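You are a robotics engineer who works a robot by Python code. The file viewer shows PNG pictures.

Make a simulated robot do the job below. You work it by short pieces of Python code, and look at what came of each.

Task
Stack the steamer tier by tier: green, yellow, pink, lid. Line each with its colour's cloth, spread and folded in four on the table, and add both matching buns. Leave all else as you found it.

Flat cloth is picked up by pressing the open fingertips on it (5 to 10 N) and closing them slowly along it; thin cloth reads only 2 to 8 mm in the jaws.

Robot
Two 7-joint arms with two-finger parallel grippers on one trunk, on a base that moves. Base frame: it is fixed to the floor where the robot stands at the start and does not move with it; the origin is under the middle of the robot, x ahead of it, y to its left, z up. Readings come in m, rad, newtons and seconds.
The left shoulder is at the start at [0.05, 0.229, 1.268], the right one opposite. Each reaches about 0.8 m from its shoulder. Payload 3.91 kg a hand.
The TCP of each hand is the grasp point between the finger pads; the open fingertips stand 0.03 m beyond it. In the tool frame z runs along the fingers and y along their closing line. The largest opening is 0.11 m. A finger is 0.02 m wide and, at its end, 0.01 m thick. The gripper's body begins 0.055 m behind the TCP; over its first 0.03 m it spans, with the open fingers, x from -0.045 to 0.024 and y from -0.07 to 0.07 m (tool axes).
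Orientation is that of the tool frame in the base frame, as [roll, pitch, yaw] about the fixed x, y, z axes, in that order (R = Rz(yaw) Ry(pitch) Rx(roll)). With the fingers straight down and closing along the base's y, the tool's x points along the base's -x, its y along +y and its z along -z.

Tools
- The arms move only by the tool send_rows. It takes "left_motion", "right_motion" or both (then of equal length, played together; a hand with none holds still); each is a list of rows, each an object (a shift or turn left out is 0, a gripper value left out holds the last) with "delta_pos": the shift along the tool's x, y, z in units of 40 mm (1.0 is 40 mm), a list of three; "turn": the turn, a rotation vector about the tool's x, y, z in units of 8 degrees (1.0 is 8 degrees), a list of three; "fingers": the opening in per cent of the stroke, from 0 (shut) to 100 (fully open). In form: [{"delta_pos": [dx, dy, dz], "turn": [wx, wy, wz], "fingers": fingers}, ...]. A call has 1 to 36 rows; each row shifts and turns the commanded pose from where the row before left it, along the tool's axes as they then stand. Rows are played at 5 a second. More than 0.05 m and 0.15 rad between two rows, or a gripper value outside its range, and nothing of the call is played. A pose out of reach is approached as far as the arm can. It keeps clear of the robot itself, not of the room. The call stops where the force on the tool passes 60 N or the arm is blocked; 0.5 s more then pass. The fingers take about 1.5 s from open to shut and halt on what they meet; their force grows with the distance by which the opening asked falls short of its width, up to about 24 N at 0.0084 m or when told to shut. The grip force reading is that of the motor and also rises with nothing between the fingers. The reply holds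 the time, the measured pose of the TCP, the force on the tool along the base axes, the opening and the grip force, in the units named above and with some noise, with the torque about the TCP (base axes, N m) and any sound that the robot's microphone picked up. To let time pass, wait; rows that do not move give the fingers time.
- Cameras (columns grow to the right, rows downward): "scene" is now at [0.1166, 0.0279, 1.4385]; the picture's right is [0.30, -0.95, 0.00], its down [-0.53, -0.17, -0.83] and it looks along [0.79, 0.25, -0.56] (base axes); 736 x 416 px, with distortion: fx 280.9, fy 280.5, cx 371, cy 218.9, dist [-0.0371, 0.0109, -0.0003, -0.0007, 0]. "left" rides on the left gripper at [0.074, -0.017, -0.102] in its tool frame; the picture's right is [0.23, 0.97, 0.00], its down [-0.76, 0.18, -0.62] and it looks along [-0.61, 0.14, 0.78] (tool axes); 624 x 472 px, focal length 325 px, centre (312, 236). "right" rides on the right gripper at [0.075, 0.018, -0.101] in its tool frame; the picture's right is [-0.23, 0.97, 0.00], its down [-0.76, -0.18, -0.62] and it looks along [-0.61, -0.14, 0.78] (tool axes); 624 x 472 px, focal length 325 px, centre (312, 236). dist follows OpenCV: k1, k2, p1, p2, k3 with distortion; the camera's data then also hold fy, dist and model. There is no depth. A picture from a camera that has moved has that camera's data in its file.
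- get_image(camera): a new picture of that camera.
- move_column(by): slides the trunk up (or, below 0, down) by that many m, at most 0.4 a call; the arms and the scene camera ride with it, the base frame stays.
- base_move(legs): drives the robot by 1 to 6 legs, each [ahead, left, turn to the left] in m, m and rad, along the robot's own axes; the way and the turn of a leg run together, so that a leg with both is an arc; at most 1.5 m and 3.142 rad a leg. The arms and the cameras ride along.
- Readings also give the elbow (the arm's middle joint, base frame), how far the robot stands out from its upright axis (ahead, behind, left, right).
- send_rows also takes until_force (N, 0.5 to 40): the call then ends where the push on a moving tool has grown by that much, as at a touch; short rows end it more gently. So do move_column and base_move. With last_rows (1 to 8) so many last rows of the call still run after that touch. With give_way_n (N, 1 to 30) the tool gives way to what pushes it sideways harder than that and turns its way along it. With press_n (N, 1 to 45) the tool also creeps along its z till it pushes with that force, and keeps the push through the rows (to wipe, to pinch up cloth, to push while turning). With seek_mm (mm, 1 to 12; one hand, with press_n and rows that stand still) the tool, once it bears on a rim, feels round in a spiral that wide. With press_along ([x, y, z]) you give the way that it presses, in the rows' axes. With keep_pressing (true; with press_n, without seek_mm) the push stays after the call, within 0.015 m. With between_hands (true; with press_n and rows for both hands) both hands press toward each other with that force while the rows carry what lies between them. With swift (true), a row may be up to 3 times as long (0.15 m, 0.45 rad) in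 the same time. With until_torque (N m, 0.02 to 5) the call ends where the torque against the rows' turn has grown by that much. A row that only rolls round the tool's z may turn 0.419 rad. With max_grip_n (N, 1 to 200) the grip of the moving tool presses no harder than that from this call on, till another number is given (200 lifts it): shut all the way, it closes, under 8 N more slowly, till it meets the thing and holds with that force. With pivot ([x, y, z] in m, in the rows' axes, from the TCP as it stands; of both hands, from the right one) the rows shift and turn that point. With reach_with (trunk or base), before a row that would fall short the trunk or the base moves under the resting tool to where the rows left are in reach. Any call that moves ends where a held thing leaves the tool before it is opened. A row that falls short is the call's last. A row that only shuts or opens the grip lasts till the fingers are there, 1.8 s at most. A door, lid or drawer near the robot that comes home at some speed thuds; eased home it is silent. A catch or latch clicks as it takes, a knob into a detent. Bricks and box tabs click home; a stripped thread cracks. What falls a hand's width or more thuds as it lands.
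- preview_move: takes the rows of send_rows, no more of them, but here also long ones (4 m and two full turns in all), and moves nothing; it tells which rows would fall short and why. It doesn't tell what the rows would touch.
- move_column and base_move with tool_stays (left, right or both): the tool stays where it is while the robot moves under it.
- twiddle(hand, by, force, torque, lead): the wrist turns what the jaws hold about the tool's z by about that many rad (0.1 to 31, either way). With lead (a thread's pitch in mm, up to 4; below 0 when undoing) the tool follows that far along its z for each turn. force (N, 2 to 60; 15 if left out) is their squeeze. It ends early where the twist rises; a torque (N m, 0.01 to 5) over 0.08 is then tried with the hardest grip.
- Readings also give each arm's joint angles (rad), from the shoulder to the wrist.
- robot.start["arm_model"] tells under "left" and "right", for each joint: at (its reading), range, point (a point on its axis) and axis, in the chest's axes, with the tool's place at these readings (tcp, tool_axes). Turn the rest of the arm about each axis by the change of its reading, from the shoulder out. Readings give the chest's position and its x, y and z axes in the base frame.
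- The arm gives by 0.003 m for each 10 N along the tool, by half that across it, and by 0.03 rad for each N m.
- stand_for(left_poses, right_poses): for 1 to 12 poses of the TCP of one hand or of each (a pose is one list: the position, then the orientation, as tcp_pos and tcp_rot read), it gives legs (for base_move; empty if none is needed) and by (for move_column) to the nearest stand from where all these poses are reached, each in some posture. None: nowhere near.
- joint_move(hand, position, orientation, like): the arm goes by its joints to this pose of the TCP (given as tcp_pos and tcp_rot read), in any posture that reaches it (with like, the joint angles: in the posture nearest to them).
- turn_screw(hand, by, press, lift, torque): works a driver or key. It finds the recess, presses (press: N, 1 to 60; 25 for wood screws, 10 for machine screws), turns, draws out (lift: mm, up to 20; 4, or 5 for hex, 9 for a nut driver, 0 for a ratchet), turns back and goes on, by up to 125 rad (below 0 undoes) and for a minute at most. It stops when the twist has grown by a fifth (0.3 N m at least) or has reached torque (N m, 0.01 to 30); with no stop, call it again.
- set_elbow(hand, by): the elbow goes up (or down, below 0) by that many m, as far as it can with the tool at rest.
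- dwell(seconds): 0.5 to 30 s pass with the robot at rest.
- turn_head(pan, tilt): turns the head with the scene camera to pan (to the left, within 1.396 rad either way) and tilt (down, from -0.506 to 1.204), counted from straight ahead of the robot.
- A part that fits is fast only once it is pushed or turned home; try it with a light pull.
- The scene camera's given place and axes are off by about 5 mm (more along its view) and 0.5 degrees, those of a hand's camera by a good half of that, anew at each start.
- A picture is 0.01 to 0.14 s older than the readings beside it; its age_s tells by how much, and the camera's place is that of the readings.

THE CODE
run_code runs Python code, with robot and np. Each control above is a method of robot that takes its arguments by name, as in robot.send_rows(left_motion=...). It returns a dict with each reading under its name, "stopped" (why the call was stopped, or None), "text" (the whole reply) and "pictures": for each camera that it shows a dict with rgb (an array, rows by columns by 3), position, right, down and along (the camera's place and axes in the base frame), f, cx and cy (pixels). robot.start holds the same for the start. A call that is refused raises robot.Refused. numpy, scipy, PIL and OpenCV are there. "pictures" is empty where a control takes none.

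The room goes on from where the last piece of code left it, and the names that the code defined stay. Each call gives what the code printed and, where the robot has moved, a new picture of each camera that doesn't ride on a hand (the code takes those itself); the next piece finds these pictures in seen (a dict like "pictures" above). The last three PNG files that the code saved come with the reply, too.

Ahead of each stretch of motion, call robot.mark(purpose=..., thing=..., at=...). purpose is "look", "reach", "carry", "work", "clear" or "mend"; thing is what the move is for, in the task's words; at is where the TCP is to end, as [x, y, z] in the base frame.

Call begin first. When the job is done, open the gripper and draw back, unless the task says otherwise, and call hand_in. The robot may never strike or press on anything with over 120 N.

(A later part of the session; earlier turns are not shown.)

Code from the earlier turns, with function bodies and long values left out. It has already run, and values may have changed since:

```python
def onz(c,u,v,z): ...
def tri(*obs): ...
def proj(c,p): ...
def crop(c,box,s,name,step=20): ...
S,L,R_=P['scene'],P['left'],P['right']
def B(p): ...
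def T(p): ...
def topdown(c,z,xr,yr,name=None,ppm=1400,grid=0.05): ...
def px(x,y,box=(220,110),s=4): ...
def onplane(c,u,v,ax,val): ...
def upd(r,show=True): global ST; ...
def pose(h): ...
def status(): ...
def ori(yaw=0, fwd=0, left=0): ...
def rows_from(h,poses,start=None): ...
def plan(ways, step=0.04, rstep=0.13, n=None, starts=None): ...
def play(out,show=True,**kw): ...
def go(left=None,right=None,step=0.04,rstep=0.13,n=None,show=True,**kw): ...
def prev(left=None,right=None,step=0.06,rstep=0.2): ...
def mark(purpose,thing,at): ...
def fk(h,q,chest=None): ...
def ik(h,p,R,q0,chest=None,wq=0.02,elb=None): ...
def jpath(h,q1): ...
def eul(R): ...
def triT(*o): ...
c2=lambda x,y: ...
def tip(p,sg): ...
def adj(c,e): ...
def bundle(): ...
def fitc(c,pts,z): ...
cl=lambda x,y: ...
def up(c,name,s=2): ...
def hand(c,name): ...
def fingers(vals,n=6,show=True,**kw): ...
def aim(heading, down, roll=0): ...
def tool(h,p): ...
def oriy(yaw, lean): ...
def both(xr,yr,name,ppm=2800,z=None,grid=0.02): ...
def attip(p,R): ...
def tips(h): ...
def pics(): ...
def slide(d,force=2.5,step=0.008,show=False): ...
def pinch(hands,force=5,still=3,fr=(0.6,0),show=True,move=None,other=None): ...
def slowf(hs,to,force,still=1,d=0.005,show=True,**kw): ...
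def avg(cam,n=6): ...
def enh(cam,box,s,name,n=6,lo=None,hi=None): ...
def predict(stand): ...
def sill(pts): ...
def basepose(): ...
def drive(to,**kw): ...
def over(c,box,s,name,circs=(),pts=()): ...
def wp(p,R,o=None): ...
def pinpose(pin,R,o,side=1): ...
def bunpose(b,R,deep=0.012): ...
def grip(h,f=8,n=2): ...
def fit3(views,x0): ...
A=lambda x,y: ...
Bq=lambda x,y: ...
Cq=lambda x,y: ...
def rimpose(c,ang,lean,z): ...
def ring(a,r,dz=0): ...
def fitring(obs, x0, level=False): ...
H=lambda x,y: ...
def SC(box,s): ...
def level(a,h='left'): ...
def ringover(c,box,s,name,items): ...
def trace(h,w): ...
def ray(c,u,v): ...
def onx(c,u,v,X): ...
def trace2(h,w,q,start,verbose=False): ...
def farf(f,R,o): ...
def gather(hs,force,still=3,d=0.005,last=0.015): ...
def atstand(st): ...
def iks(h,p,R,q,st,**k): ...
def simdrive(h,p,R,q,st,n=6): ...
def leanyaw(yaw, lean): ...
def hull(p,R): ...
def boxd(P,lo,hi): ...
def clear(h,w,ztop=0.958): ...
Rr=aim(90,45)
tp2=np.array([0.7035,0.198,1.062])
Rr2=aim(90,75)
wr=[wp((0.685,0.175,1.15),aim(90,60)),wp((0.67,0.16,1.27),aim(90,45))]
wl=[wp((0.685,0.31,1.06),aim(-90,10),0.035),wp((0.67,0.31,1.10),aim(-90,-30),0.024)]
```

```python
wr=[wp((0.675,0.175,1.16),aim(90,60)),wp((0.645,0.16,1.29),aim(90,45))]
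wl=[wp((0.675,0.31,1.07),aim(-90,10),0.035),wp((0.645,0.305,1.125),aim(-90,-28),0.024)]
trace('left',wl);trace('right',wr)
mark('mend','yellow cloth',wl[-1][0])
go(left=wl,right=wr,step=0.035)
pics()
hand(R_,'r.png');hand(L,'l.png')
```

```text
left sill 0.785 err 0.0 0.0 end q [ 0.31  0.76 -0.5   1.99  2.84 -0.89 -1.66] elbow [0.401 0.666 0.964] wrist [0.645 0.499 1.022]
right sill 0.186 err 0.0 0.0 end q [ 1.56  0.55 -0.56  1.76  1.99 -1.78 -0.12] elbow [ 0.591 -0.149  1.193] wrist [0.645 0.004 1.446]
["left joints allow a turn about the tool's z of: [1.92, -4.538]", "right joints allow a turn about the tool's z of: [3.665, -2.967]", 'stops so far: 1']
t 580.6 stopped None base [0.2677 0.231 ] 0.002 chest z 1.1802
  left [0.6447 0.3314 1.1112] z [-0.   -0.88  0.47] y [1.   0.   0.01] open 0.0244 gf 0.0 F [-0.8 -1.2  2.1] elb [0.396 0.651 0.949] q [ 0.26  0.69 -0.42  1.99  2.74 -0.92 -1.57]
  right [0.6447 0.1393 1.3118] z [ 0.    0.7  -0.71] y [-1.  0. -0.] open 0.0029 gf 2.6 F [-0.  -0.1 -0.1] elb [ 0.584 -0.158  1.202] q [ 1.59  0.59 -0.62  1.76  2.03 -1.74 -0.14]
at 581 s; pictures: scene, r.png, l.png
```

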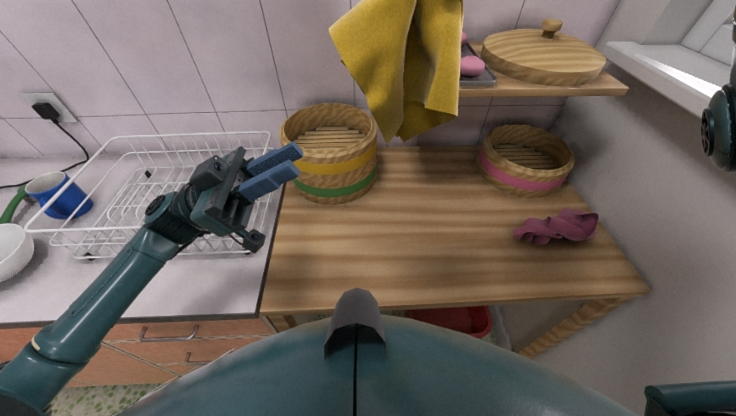

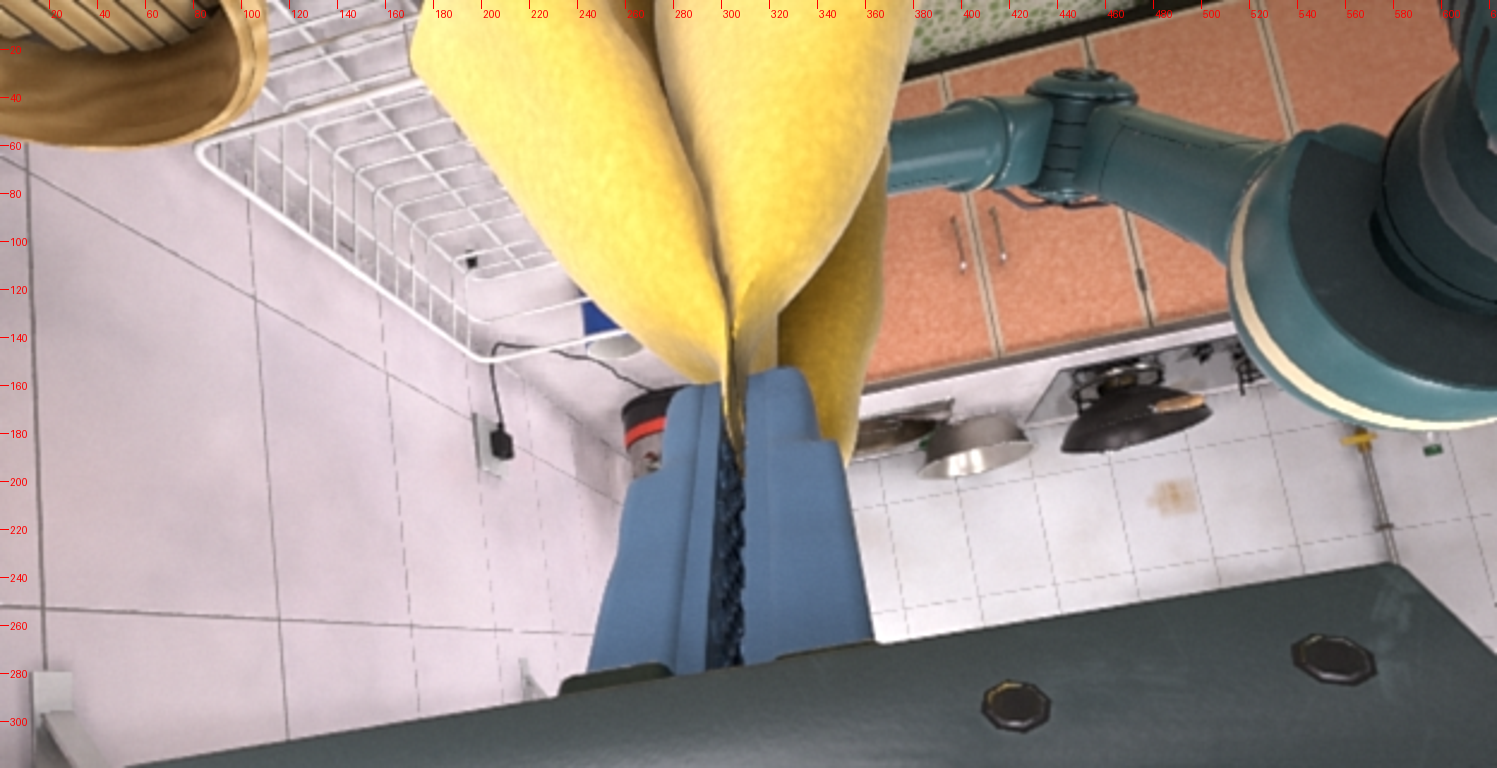

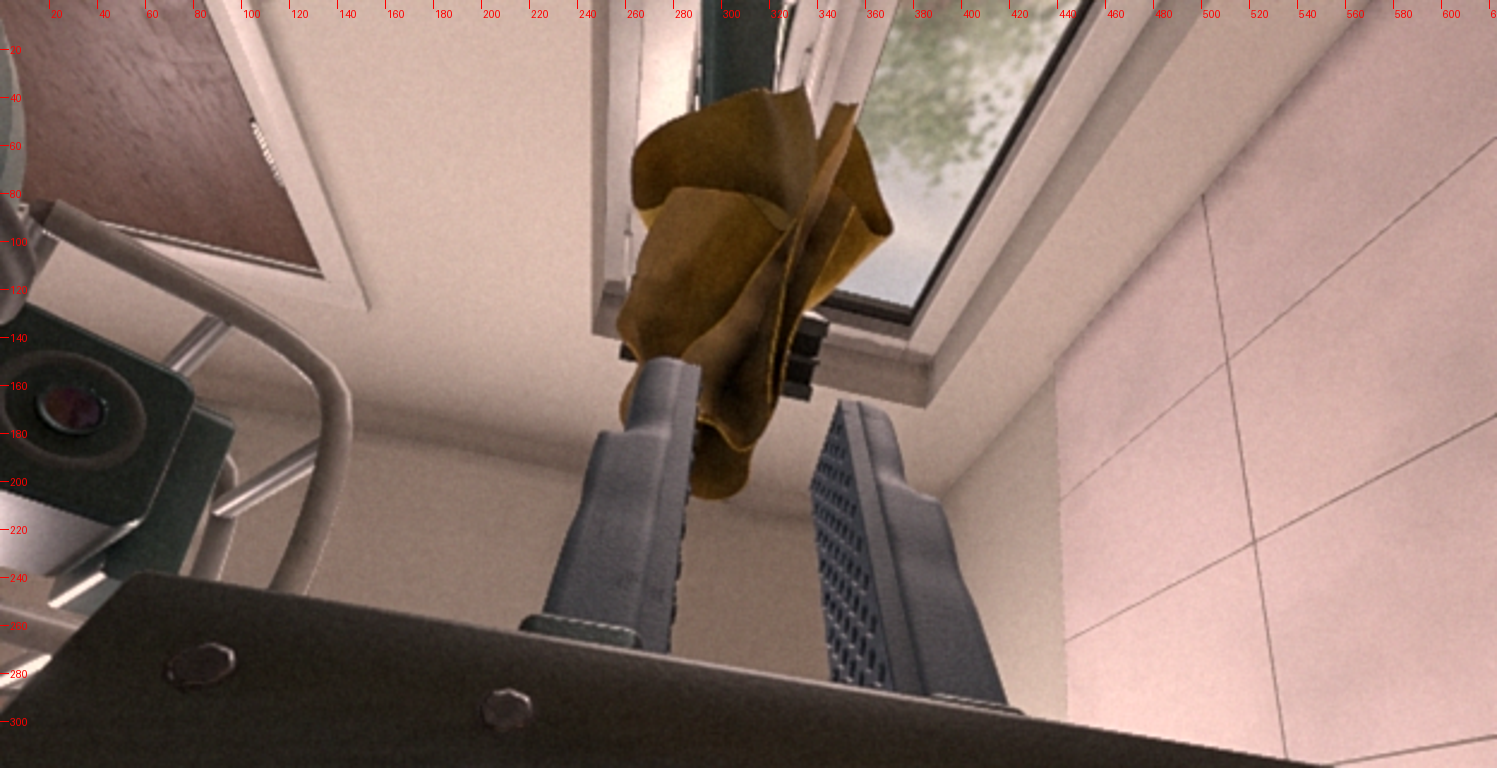

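```python
enh('left',(240,20,390,220),5,'l.png',n=10,lo=15,hi=110)
enh('scene',(315,0,475,155),6.5,'s.png',n=8,lo=30,hi=170)
```

```text
at 582 s; pictures: l.png, s.png
```

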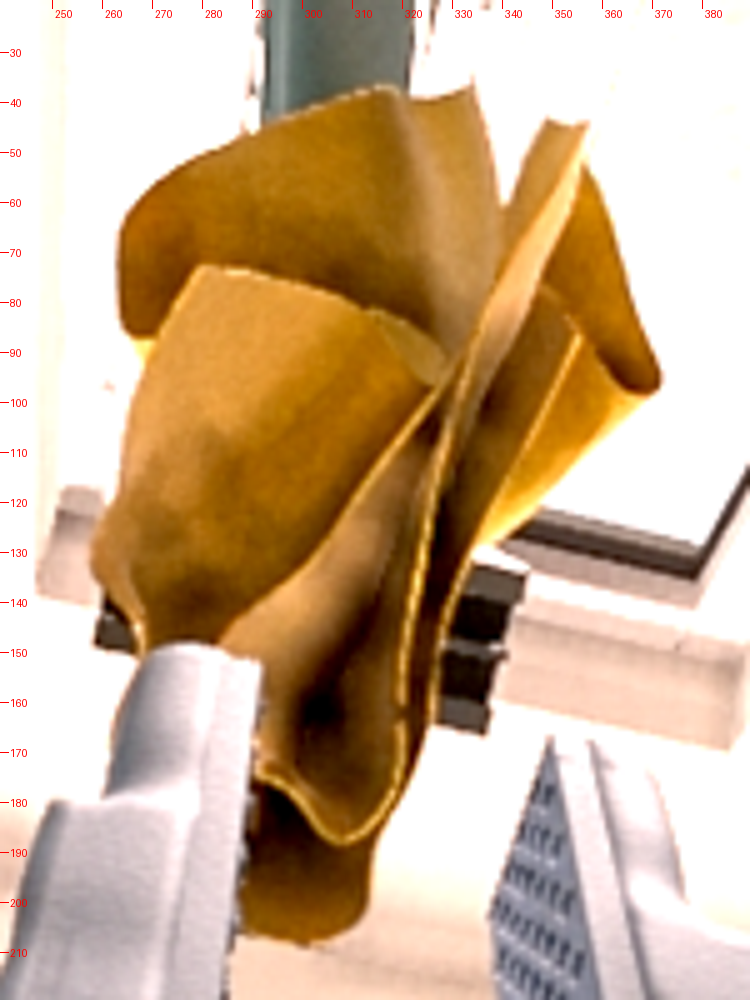

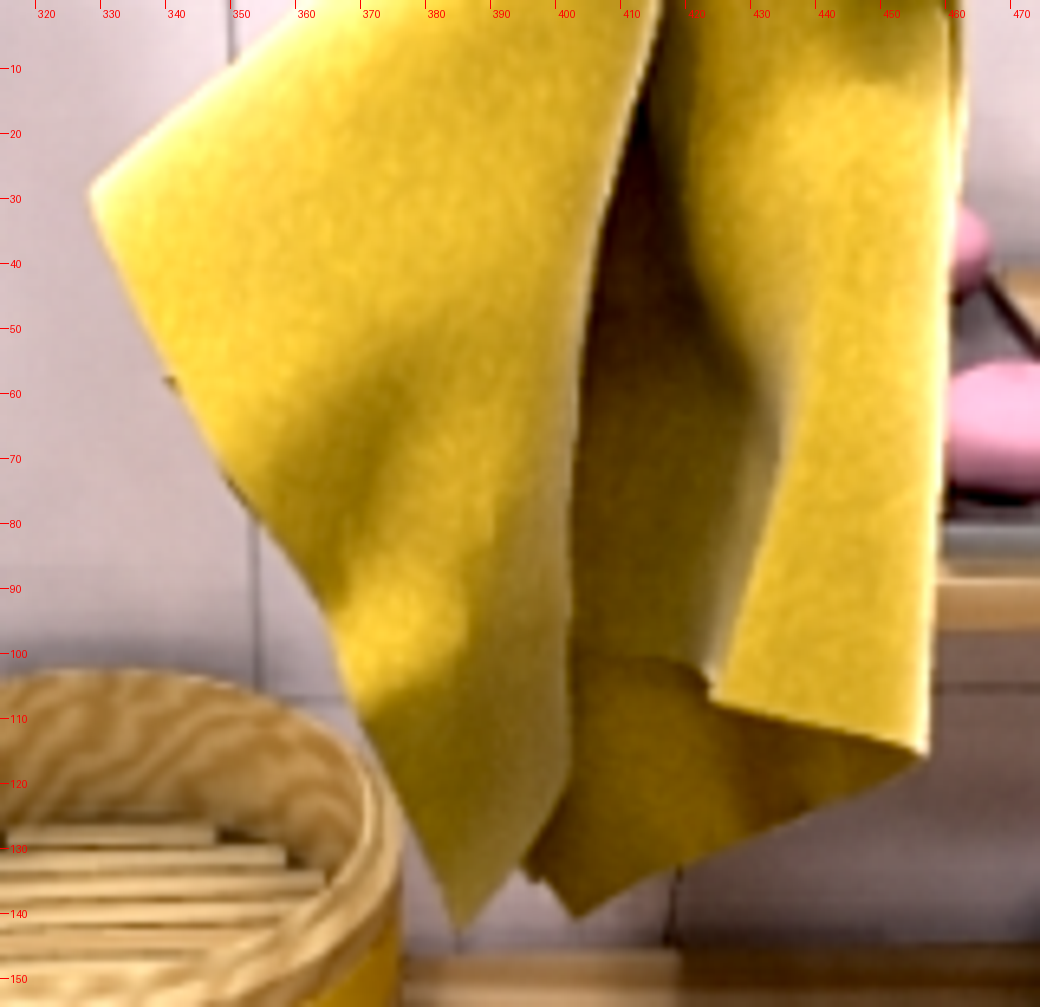

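```python
print('tips',tips('right'))
for n_,a,b in [('outer front',(385.5,142),(279,73)),('inner front',(403,140.5),(334,35)),('inner back',(396,135),(357,44)),('outer 2nd end',(328,30),(290,205)),('inner 2nd end',(340,58),(308,188)),('front lobe',(457,115),(264,68)),('front lobe2',(424,107),(268,88))]:
    print(n_,triT((S,*a),(L,*b)))
for X in (0.66,0.67,0.68): print(onx(L,355,87,X))
```

```text
tips [0.6448 0.1604 1.2905]
outer front (array([0.6155, 0.2003, 1.1621]), [0.0003, 0.0003])
inner front (array([0.6474, 0.1766, 1.1419]), [0.0004, 0.0004])
inner back (array([0.6631, 0.183 , 1.1393]), [0.0005, 0.0005])
outer 2nd end (array([0.6428, 0.2496, 1.2554]), [0.0003, 0.0003])
inner 2nd end (array([0.6539, 0.243 , 1.23  ]), [0.0009, 0.0009])
front lobe (array([0.5966, 0.1429, 1.2058]), [0.0046, 0.0046])
front lobe2 (array([0.6058, 0.1689, 1.2056]), [0.0013, 0.0013])
[0.66   0.2407 1.1243]
[0.67   0.1966 1.1617]
[0.68   0.1524 1.199 ]
at 582 s; pictures: none, as the robot has not moved
```

```python
c0=triT((S,385.5,142),(L,279,73))[0]
def curve(ca,pa,cb,polyb):
    # point pa in camera ca against a polyline in cb
    pb=np.array(polyb,float);best=None
    for i in range(len(pb)-1):
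        for t in np.linspace(0,1,21):
            q=pb[i]*(1-t)+pb[i+1]*t;p,e=triT((ca,*pa),(cb,*q))
            if best is None or e[0]<best[1]: best=(p,e[0],q)
    return best
eA=[(279,73),(268,90),(264,110),(258,130),(267,148)]
eB=[(279,73),(295,75),(312,81),(328,96)]
a=curve(S,(370,110),L,eA);print(a);print(curve(S,(362,90),L,eA))
b=curve(S,(401,120),L,eB);print(b);print(curve(S,(394,131),L,eB))
u=(a[0]-c0)/np.linalg.norm(a[0]-c0);v=(b[0]-c0)/np.linalg.norm(b[0]-c0)
nrm=np.cross(u,v);nrm/=np.linalg.norm(nrm);bis=(u+v)/np.linalg.norm(u+v)
print(u,v,np.degrees(np.arccos(u@v)),'normal',nrm,'bis',bis)
```

```text
(array([0.6065, 0.2163, 1.2021]), 0.0002, array([258.9, 127. ]))
(array([0.6149, 0.223 , 1.2166]), 0.0, array([267., 148.]))
(array([0.6327, 0.1832, 1.1762]), 0.0, array([302.65,  77.7 ]))
(array([0.6238, 0.191 , 1.1692]), 0.0, array([291. ,  74.5]))
[-0.2052  0.3634  0.9088] [ 0.6131 -0.6084  0.504 ] 83.61918309206756 normal [ 0.7406  0.6646 -0.0986] bis [ 0.2736 -0.1643  0.9477]
at 582 s; pictures: none, as the robot has not moved
```

```python
for hd,up in [(-62,45),(-65,40),(-70,45),(-55,45),(-60,35)]:
    Rl=aim(hd,-up);d=Rl[:,2];tp=c0+0.010*bis+0.012*d
    wl=[wp(tp-0.05*d,Rl,0.024),wp(tp,Rl,0.024)]
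    print(hd,up,tp.round(3));trace('left',wl);prev(left=wl)
```

```text
-62 45 [0.622 0.191 1.18 ]
left sill 0.659 err 0.0 0.0 end q [ 0.05  0.15 -0.61  2.21  2.46 -0.35 -2.03] elbow [0.349 0.494 0.873] wrist [0.549 0.328 1.024]
every row is in reach
-65 40 [0.622 0.19  1.179]
left sill 0.672 err 0.0 0.0 end q [ 0.15  0.28 -0.65  2.25  2.45 -0.25 -1.9 ] elbow [0.375 0.533 0.884] wrist [0.551 0.343 1.038]
every row is in reach
-70 45 [0.621 0.191 1.18 ]
left sill 0.667 err 0.0 0.0 end q [ 0.13  0.2  -0.61  2.17  2.52 -0.43 -1.93] elbow [0.371 0.511 0.879] wrist [0.568 0.337 1.024]
every row is in reach
-55 45 [0.623 0.192 1.18 ]
left sill 0.649 err 0.0 0.0 end q [-0.01  0.09 -0.62  2.24  2.4  -0.29 -2.13] elbow [0.328 0.475 0.87 ] wrist [0.534 0.319 1.024]
every row is in reach
-60 35 [0.623 0.19  1.178]
left sill 0.675 err 0.0 0.0 end q [ 0.21  0.37 -0.74  2.34  2.41 -0.02 -1.88] elbow [0.391 0.56  0.896] wrist [0.533 0.346 1.052]
every row is in reach
at 582 s; pictures: scene
```

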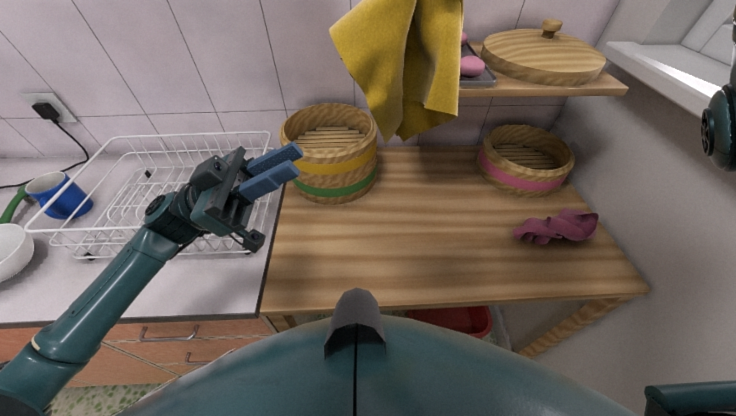

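```python
Rl=aim(-58,-45);d=Rl[:,2];tp=c0+0.010*bis+0.012*d
wl=[wp(tp-0.055*d,Rl,0.026),wp(tp,Rl,0.026)]
mark('mend','yellow cloth',wl[-1][0])
go(left=wl,step=0.025)
pics()
enh('left',(200,40,440,280),4,'l.png',n=6,lo=15,hi=130)
enh('scene',(315,40,475,195),6,'s.png',n=6,lo=30,hi=170)
```

```text
["left joints allow a turn about the tool's z of: [0.175, -5.411]", 'stops so far: 1']
t 583.8 stopped None base [0.2677 0.231 ] 0.002 chest z 1.18
  left [0.611  0.2089 1.1586] z [ 0.38 -0.6   0.7 ] y [ 0.85  0.53 -0.  ] open 0.0244 gf 0.1 F [-0.5 -1.   3.2] elb [0.334 0.478 0.87 ] q [ 0.    0.1  -0.6   2.23  2.35 -0.32 -2.01]
  right [0.6446 0.139  1.3114] z [ 0.    0.7  -0.71] y [-1.  0. -0.] open 0.0029 gf 2.7 F [-0.4 -0.2 -0.3] elb [ 0.584 -0.159  1.201] q [ 1.59  0.59 -0.62  1.76  2.03 -1.74 -0.14]
at 584 s; pictures: scene, l.png, s.png
```

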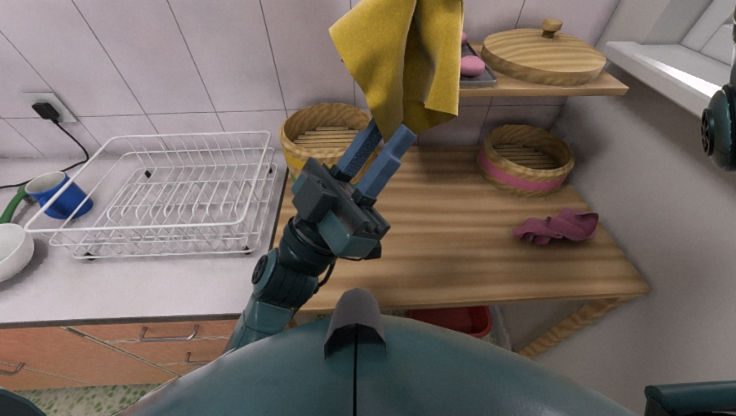

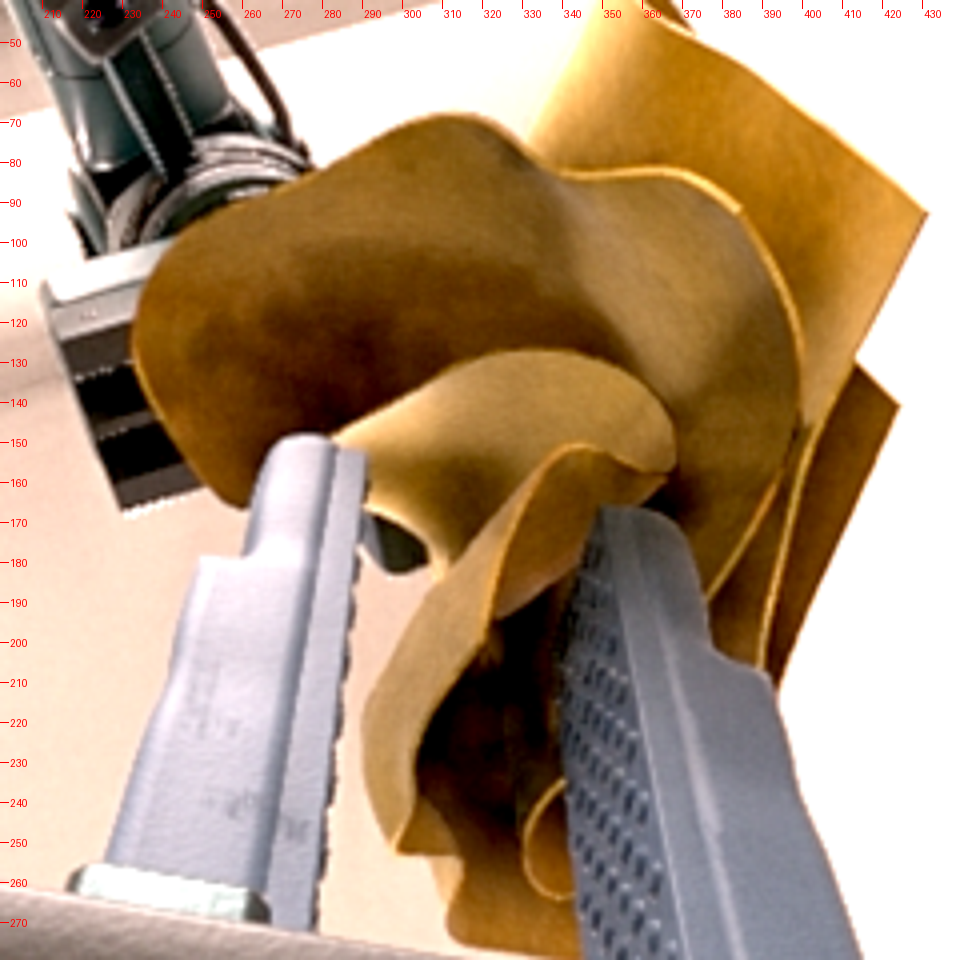

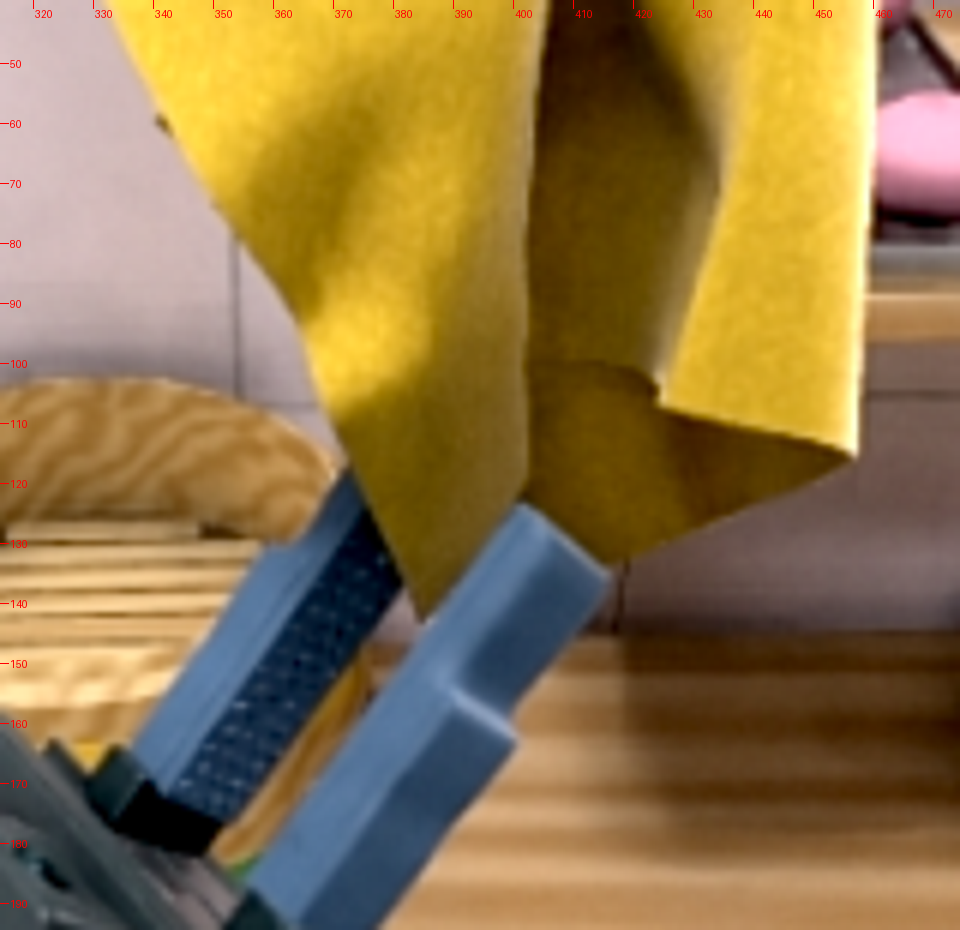

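```python
cc,e=triT((S,385.5,143),(L,322,197));p,R=pose('left');print(cc,e,R.T@(cc-tips('left')))
mark('mend','yellow cloth',p)
upd(robot.send_rows(left_motion=[{'delta_pos':[0,0,0.06],'fingers':14},{'fingers':0}],max_grip_n=200))
pics()
enh('left',(200,40,440,280),4,'l.png',n=4,lo=15,hi=130)
enh('scene',(315,40,475,195),6,'s.png',n=4,lo=30,hi=170)
```

```text
[0.6162 0.2012 1.1602] [0.0014, 0.0014] [ 0.0054  0.0003 -0.0223]
t 584.5 stopped None base [0.2677 0.231 ] 0.002 chest z 1.18
  left [0.612  0.2072 1.1599] z [ 0.38 -0.6   0.7 ] y [ 0.85  0.53 -0.  ] open 0.0018 gf 23.8 F [-0.3 -1.   3.3] elb [0.336 0.478 0.87 ] q [ 0.01  0.1  -0.61  2.23  2.35 -0.32 -2.01]
  right [0.6446 0.139  1.3114] z [ 0.    0.7  -0.71] y [-1.  0. -0.] open 0.0029 gf 2.6 F [-0.4 -0.2 -0.2] elb [ 0.584 -0.159  1.201] q [ 1.59  0.59 -0.62  1.76  2.03 -1.74 -0.14]
at 585 s; pictures: scene, l.png, s.png
```

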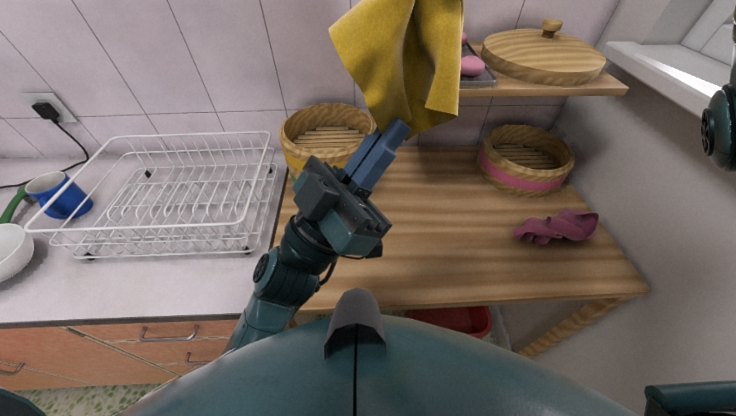

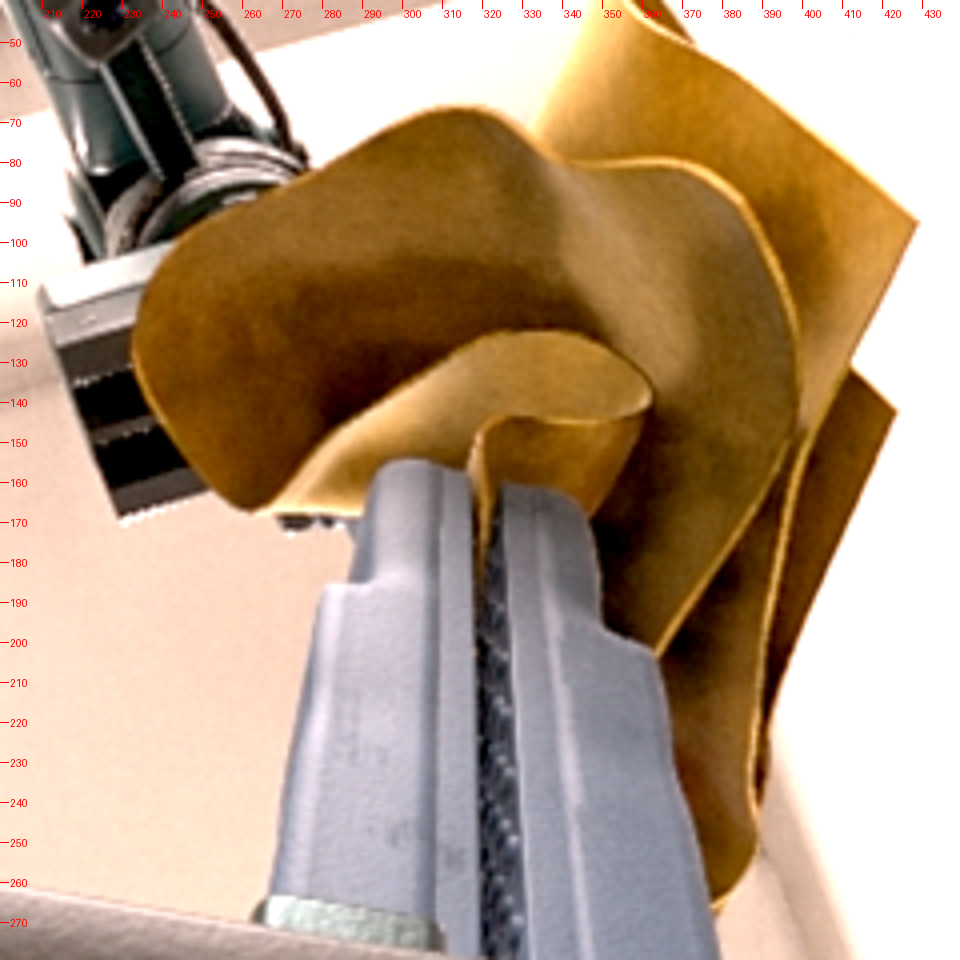

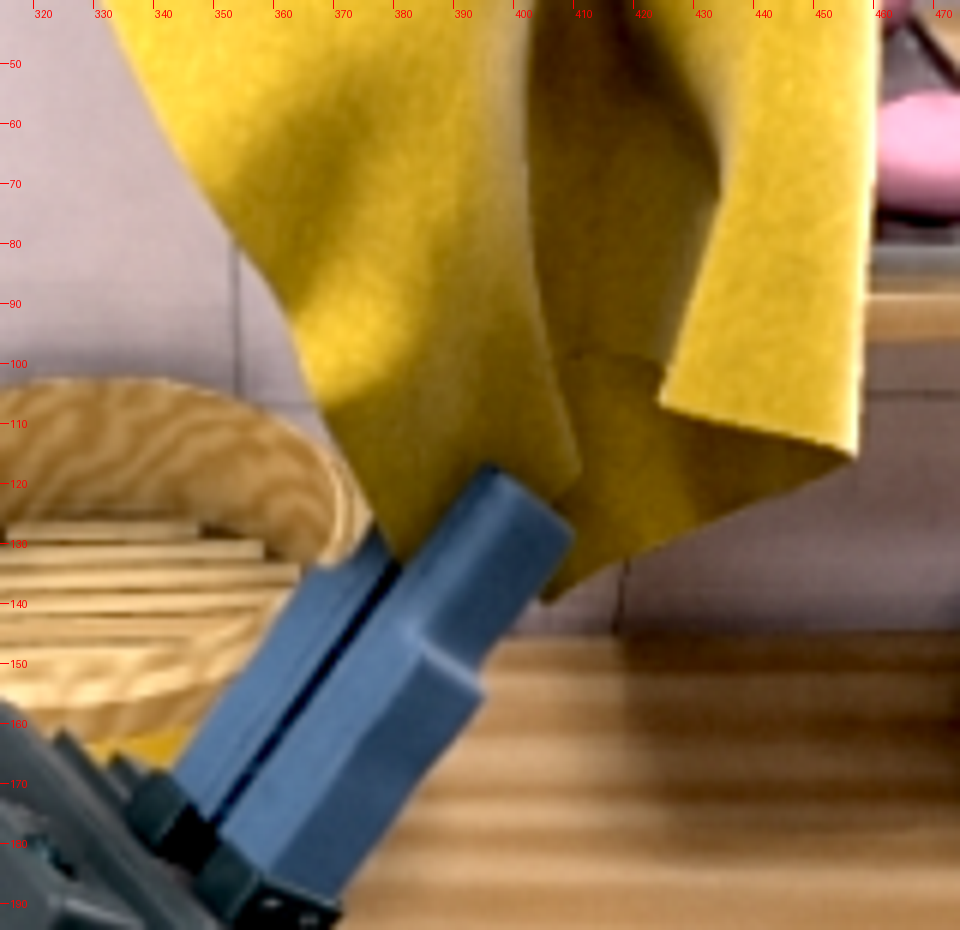

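```python
wl=[wp((0.635,0.22,1.19),aim(-72,-15)),wp((0.65,0.24,1.20),aim(-85,25)),wp((0.66,0.24,1.21),aim(-90,65))]
wr=[wp((0.65,0.135,1.25),aim(90,35)),wp((0.655,0.125,1.17),aim(90,22)),wp((0.66,0.155,1.115),aim(90,10))]
trace('left',wl);trace('right',wr);prev(left=wl,right=wr)
```

```text
left sill 0.666 err 0.0 0.0 end q [ 2.52  0.46 -2.04  1.7   2.63 -1.16 -0.61] elbow [0.49  0.581 1.407] wrist [0.66  0.333 1.409]
right sill 0.109 err 0.0 0.0 end q [ 0.51  0.72 -0.26  2.06  2.02 -1.18 -0.76] elbow [ 0.453 -0.199  0.984] wrist [ 0.66  -0.062  1.153]
every row is in reach
at 585 s; pictures: scene
```

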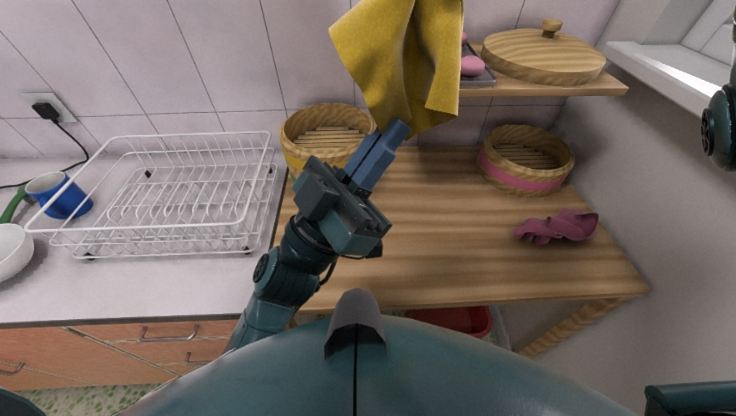

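```python
wl=[wp((0.635,0.255,1.19),aim(-72,-15)),wp((0.65,0.285,1.20),aim(-85,25)),wp((0.66,0.285,1.21),aim(-90,62))]
wr=[wp((0.655,0.175,1.25),aim(90,40)),wp((0.665,0.17,1.17),aim(90,30)),wp((0.67,0.20,1.115),aim(90,20))]
trace('left',wl);trace('right',wr)
```

```text
left sill 0.671 err 0.0 0.0 end q [ 2.1   0.69 -1.5   1.77  2.26 -1.41 -0.39] elbow [0.532 0.643 1.308] wrist [0.66  0.388 1.404]
right sill 0.13 err 0.0 0.0 end q [ 0.77  0.69 -0.51  2.05  1.86 -1.17 -0.57] elbow [ 0.504 -0.188  1.017] wrist [ 0.67  -0.007  1.19 ]
at 585 s; pictures: none, as the robot has not moved
```

```python
mark('mend','yellow cloth',wl[-1][0])
r=go(left=wl,right=wr)
if not r['stopped']:
    upd(robot.send_rows(right_motion=[{'fingers':30}]),False)
    wr=[wp((0.67,0.155,1.09),aim(90,10),0.03),wp((0.665,0.125,1.02),aim(90,-10),0.024)]
    trace('right',wr)
pics()
```

```text
["left joints allow a turn about the tool's z of: [2.793, -3.84]", "right joints allow a turn about the tool's z of: [4.189, -2.443]", 'stops so far: 1']
t 588.6 stopped None base [0.2677 0.231 ] 0.002 chest z 1.1806
  left [0.6601 0.2997 1.2369] z [ 0.01 -0.46 -0.89] y [1. 0. 0.] open 0.0018 gf 24.0 F [-0.5 -0.7 -0.3] elb [0.551 0.638 1.279] q [ 1.94  0.67 -1.3   1.78  2.14 -1.52 -0.31]
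  right [0.6691 0.1726 1.1249] z [-0.    0.94 -0.34] y [-1. -0. -0.] open 0.0029 gf 2.8 F [-0.2  0.6  0.8] elb [ 0.504 -0.186  1.015] q [ 0.77  0.69 -0.5   2.05  1.85 -1.18 -0.57]
right sill 0.153 err 0.0 0.0 end q [ 0.14  0.54 -0.14  1.8   2.25 -1.28 -1.34] elbow [ 0.378 -0.156  0.919] wrist [ 0.665 -0.092  0.982]
at 590 s; pictures: scene
```

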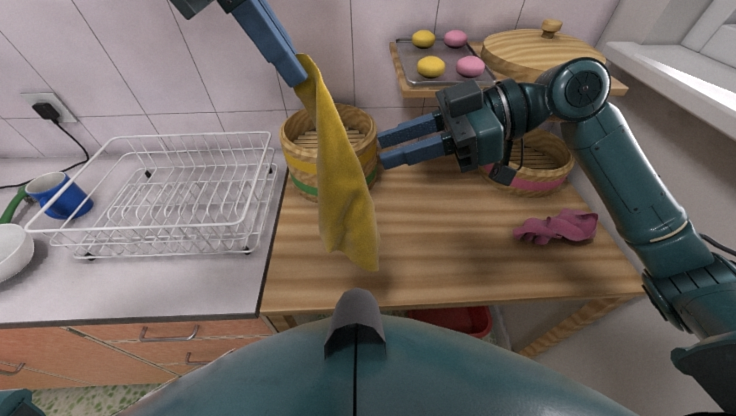

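```python
pics()
enh('scene',(270,40,410,285),4.2,'s.png',n=8,lo=30,hi=170)
hand(R_,'r.png');hand(L,'l.png')
```

```text
at 594 s; pictures: s.png, r.png, l.png
```

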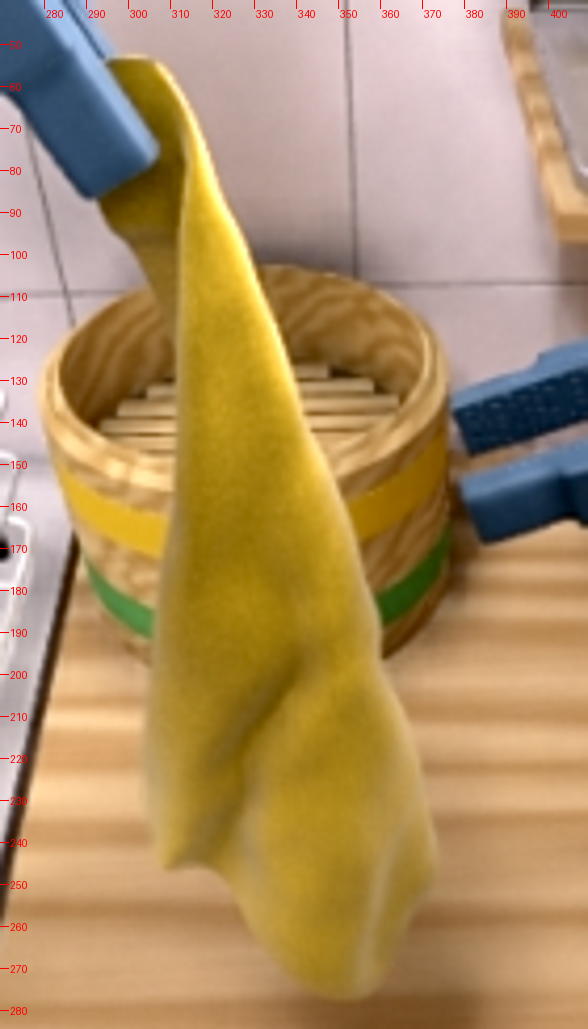

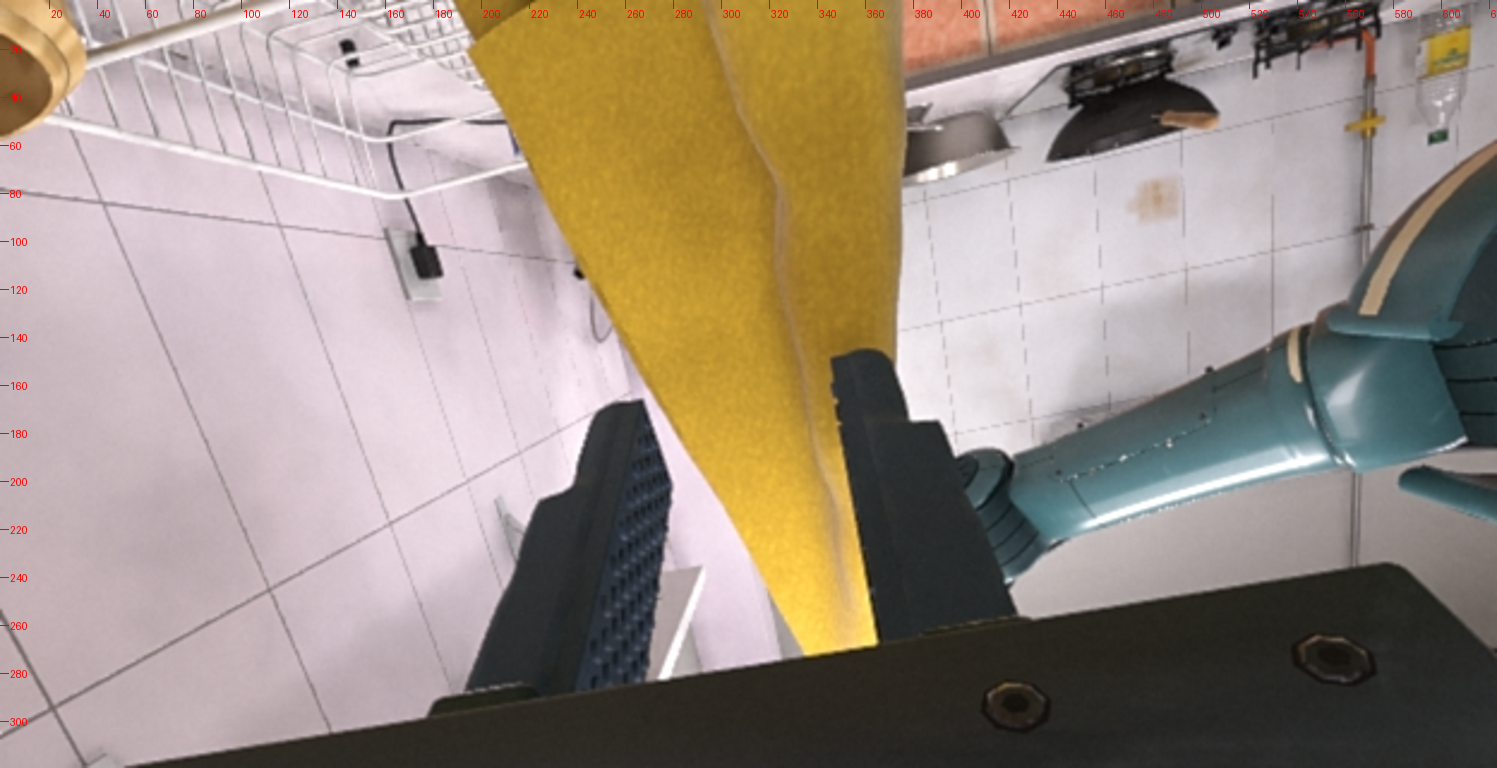

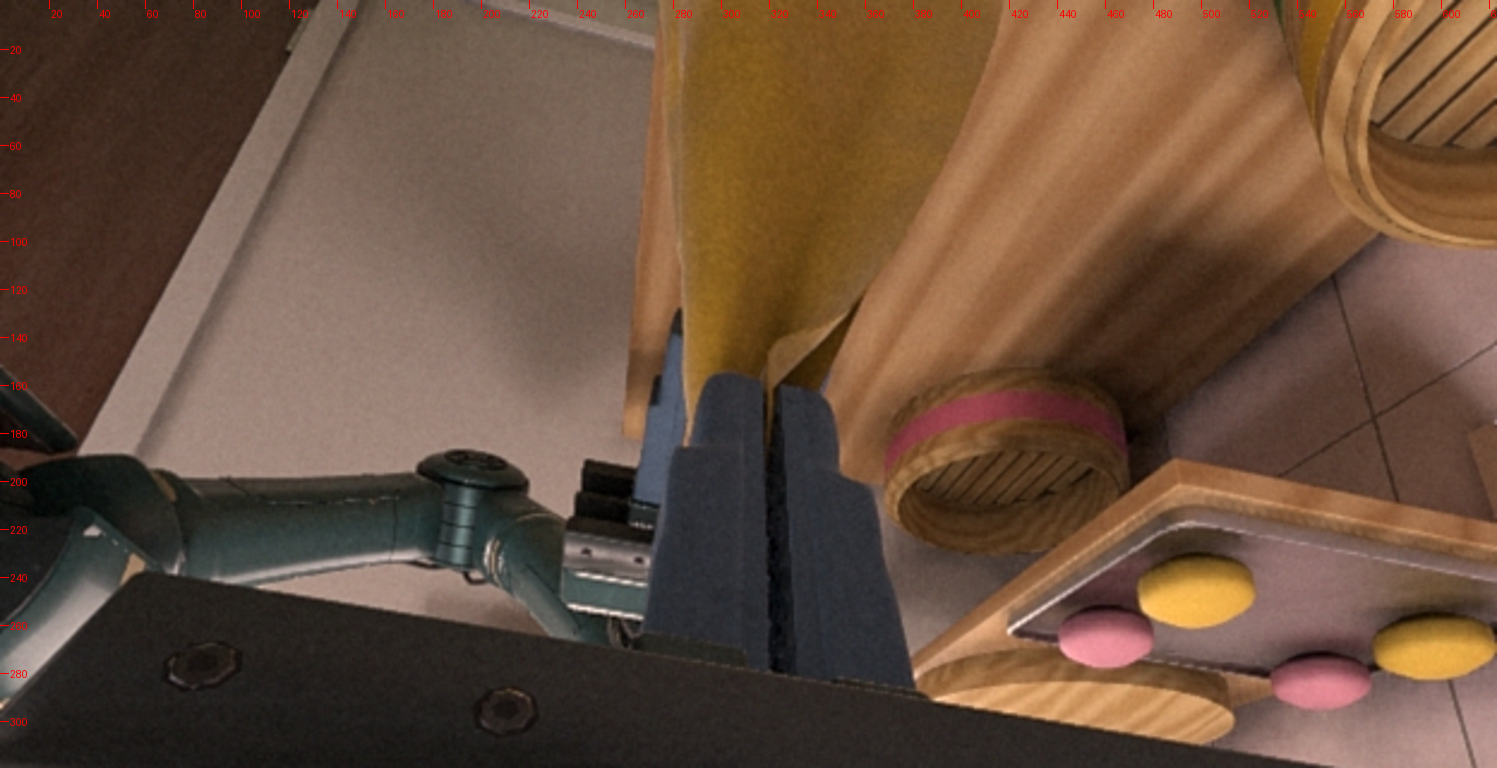

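```python
wr=[wp((0.68,0.175,1.07),aim(90,15),0.03),wp((0.685,0.16,1.005),aim(90,8),0.024)]
trace('right',wr)
RA=R_;SA=S
mark('mend','yellow cloth',wr[-1][0])
go(right=wr)
pics()
hand(R_,'r.png');enh('scene',(270,40,410,285),4.2,'s.png',n=6,lo=30,hi=170)
```

```text
right sill 0.155 err 0.0 0.0 end q [ 0.35  0.65 -0.36  1.86  2.02 -1.17 -1.14] elbow [ 0.424 -0.181  0.952] wrist [ 0.685 -0.058  1.036]
["right joints allow a turn about the tool's z of: [4.712, -1.92]", 'stops so far: 1']
t 595.5 stopped None base [0.2677 0.231 ] 0.002 chest z 1.1809
  left [0.6601 0.2996 1.2369] z [ 0.01 -0.46 -0.89] y [1. 0. 0.] open 0.0018 gf 23.9 F [-0.5 -0.4  0.1] elb [0.551 0.638 1.279] q [ 1.94  0.67 -1.3   1.78  2.14 -1.52 -0.31]
  right [0.6846 0.1307 1.0091] z [ 0.    0.99 -0.14] y [-1.  0.  0.] open 0.0239 gf 0.0 F [-0.2  0.  -0.1] elb [ 0.424 -0.183  0.954] q [ 0.35  0.66 -0.37  1.86  2.04 -1.15 -1.14]
at 596 s; pictures: scene, r.png, s.png
```

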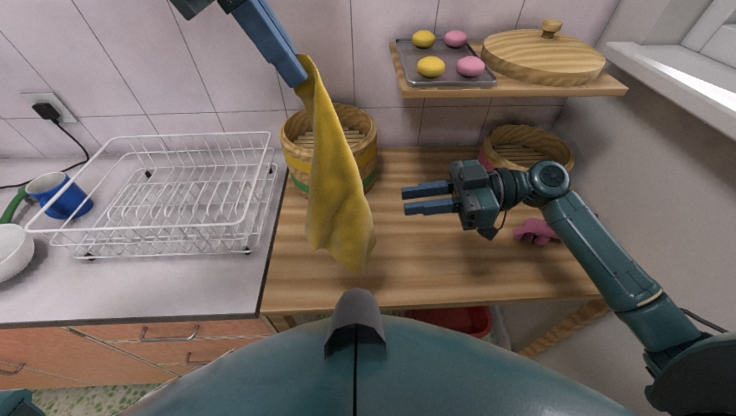

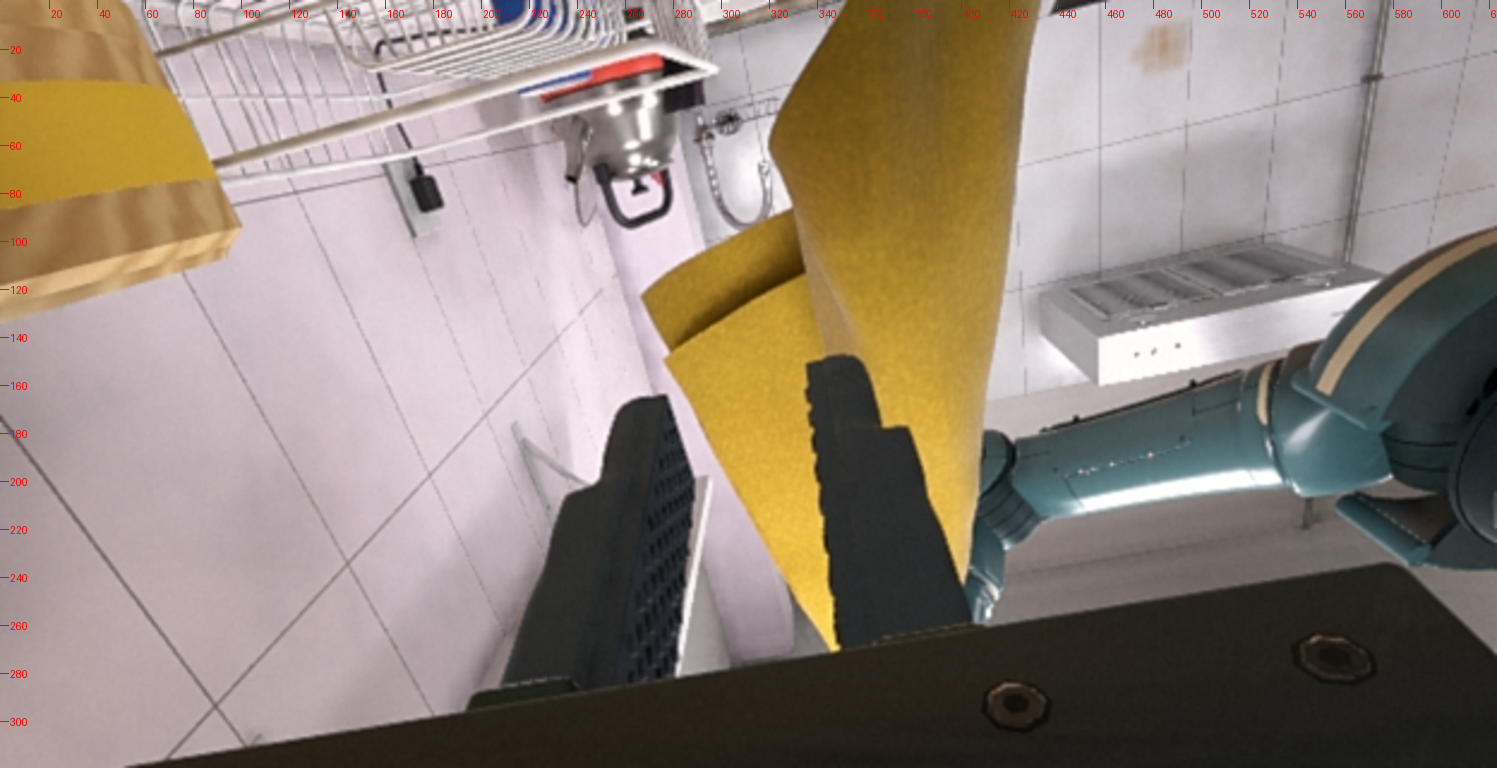

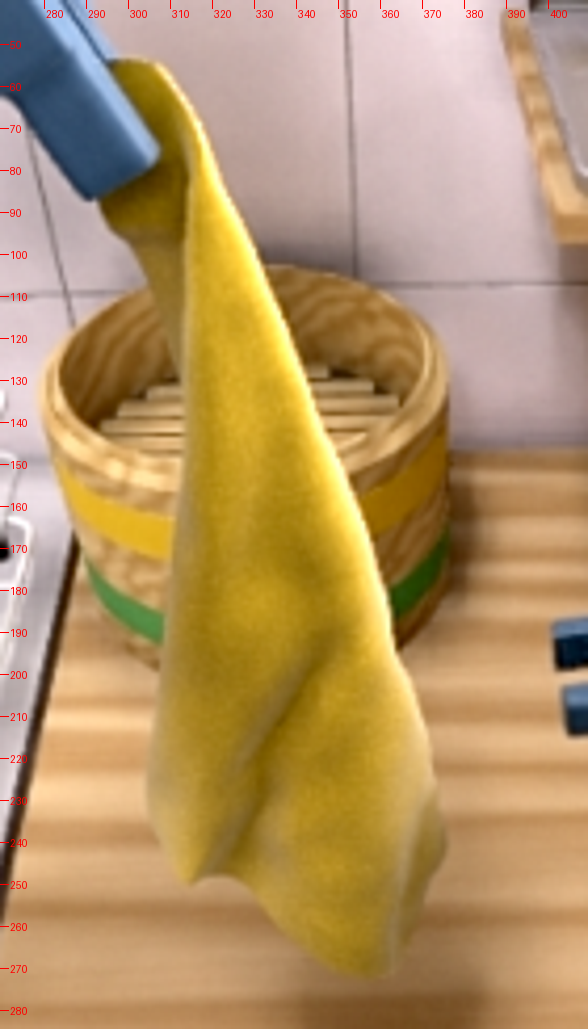

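```python
import time
print(triT((RA,195,18),(R_,277,149)))
def corners(c,box):
    pass
for i in range(4):
    time.sleep(0.7);pics()
    a=R_['rgb'].astype(int);m=(a[...,0]-a[...,2]>60)&(a[...,1]-a[...,2]>40);m[:,:200]=0;m[:,420:]=0;m[:95]=0;m[200:]=0
    vs,us=np.nonzero(m);k=us.argmin();print(us[k],vs[k])
crop(R_,(220,0,460,280),4,'r.png')
```

```text
(array([0.7196, 0.2726, 1.015 ]), [0.0032, 0.0032])
268 123
268 123
268 124
268 123
at 596 s; pictures: r.png
```

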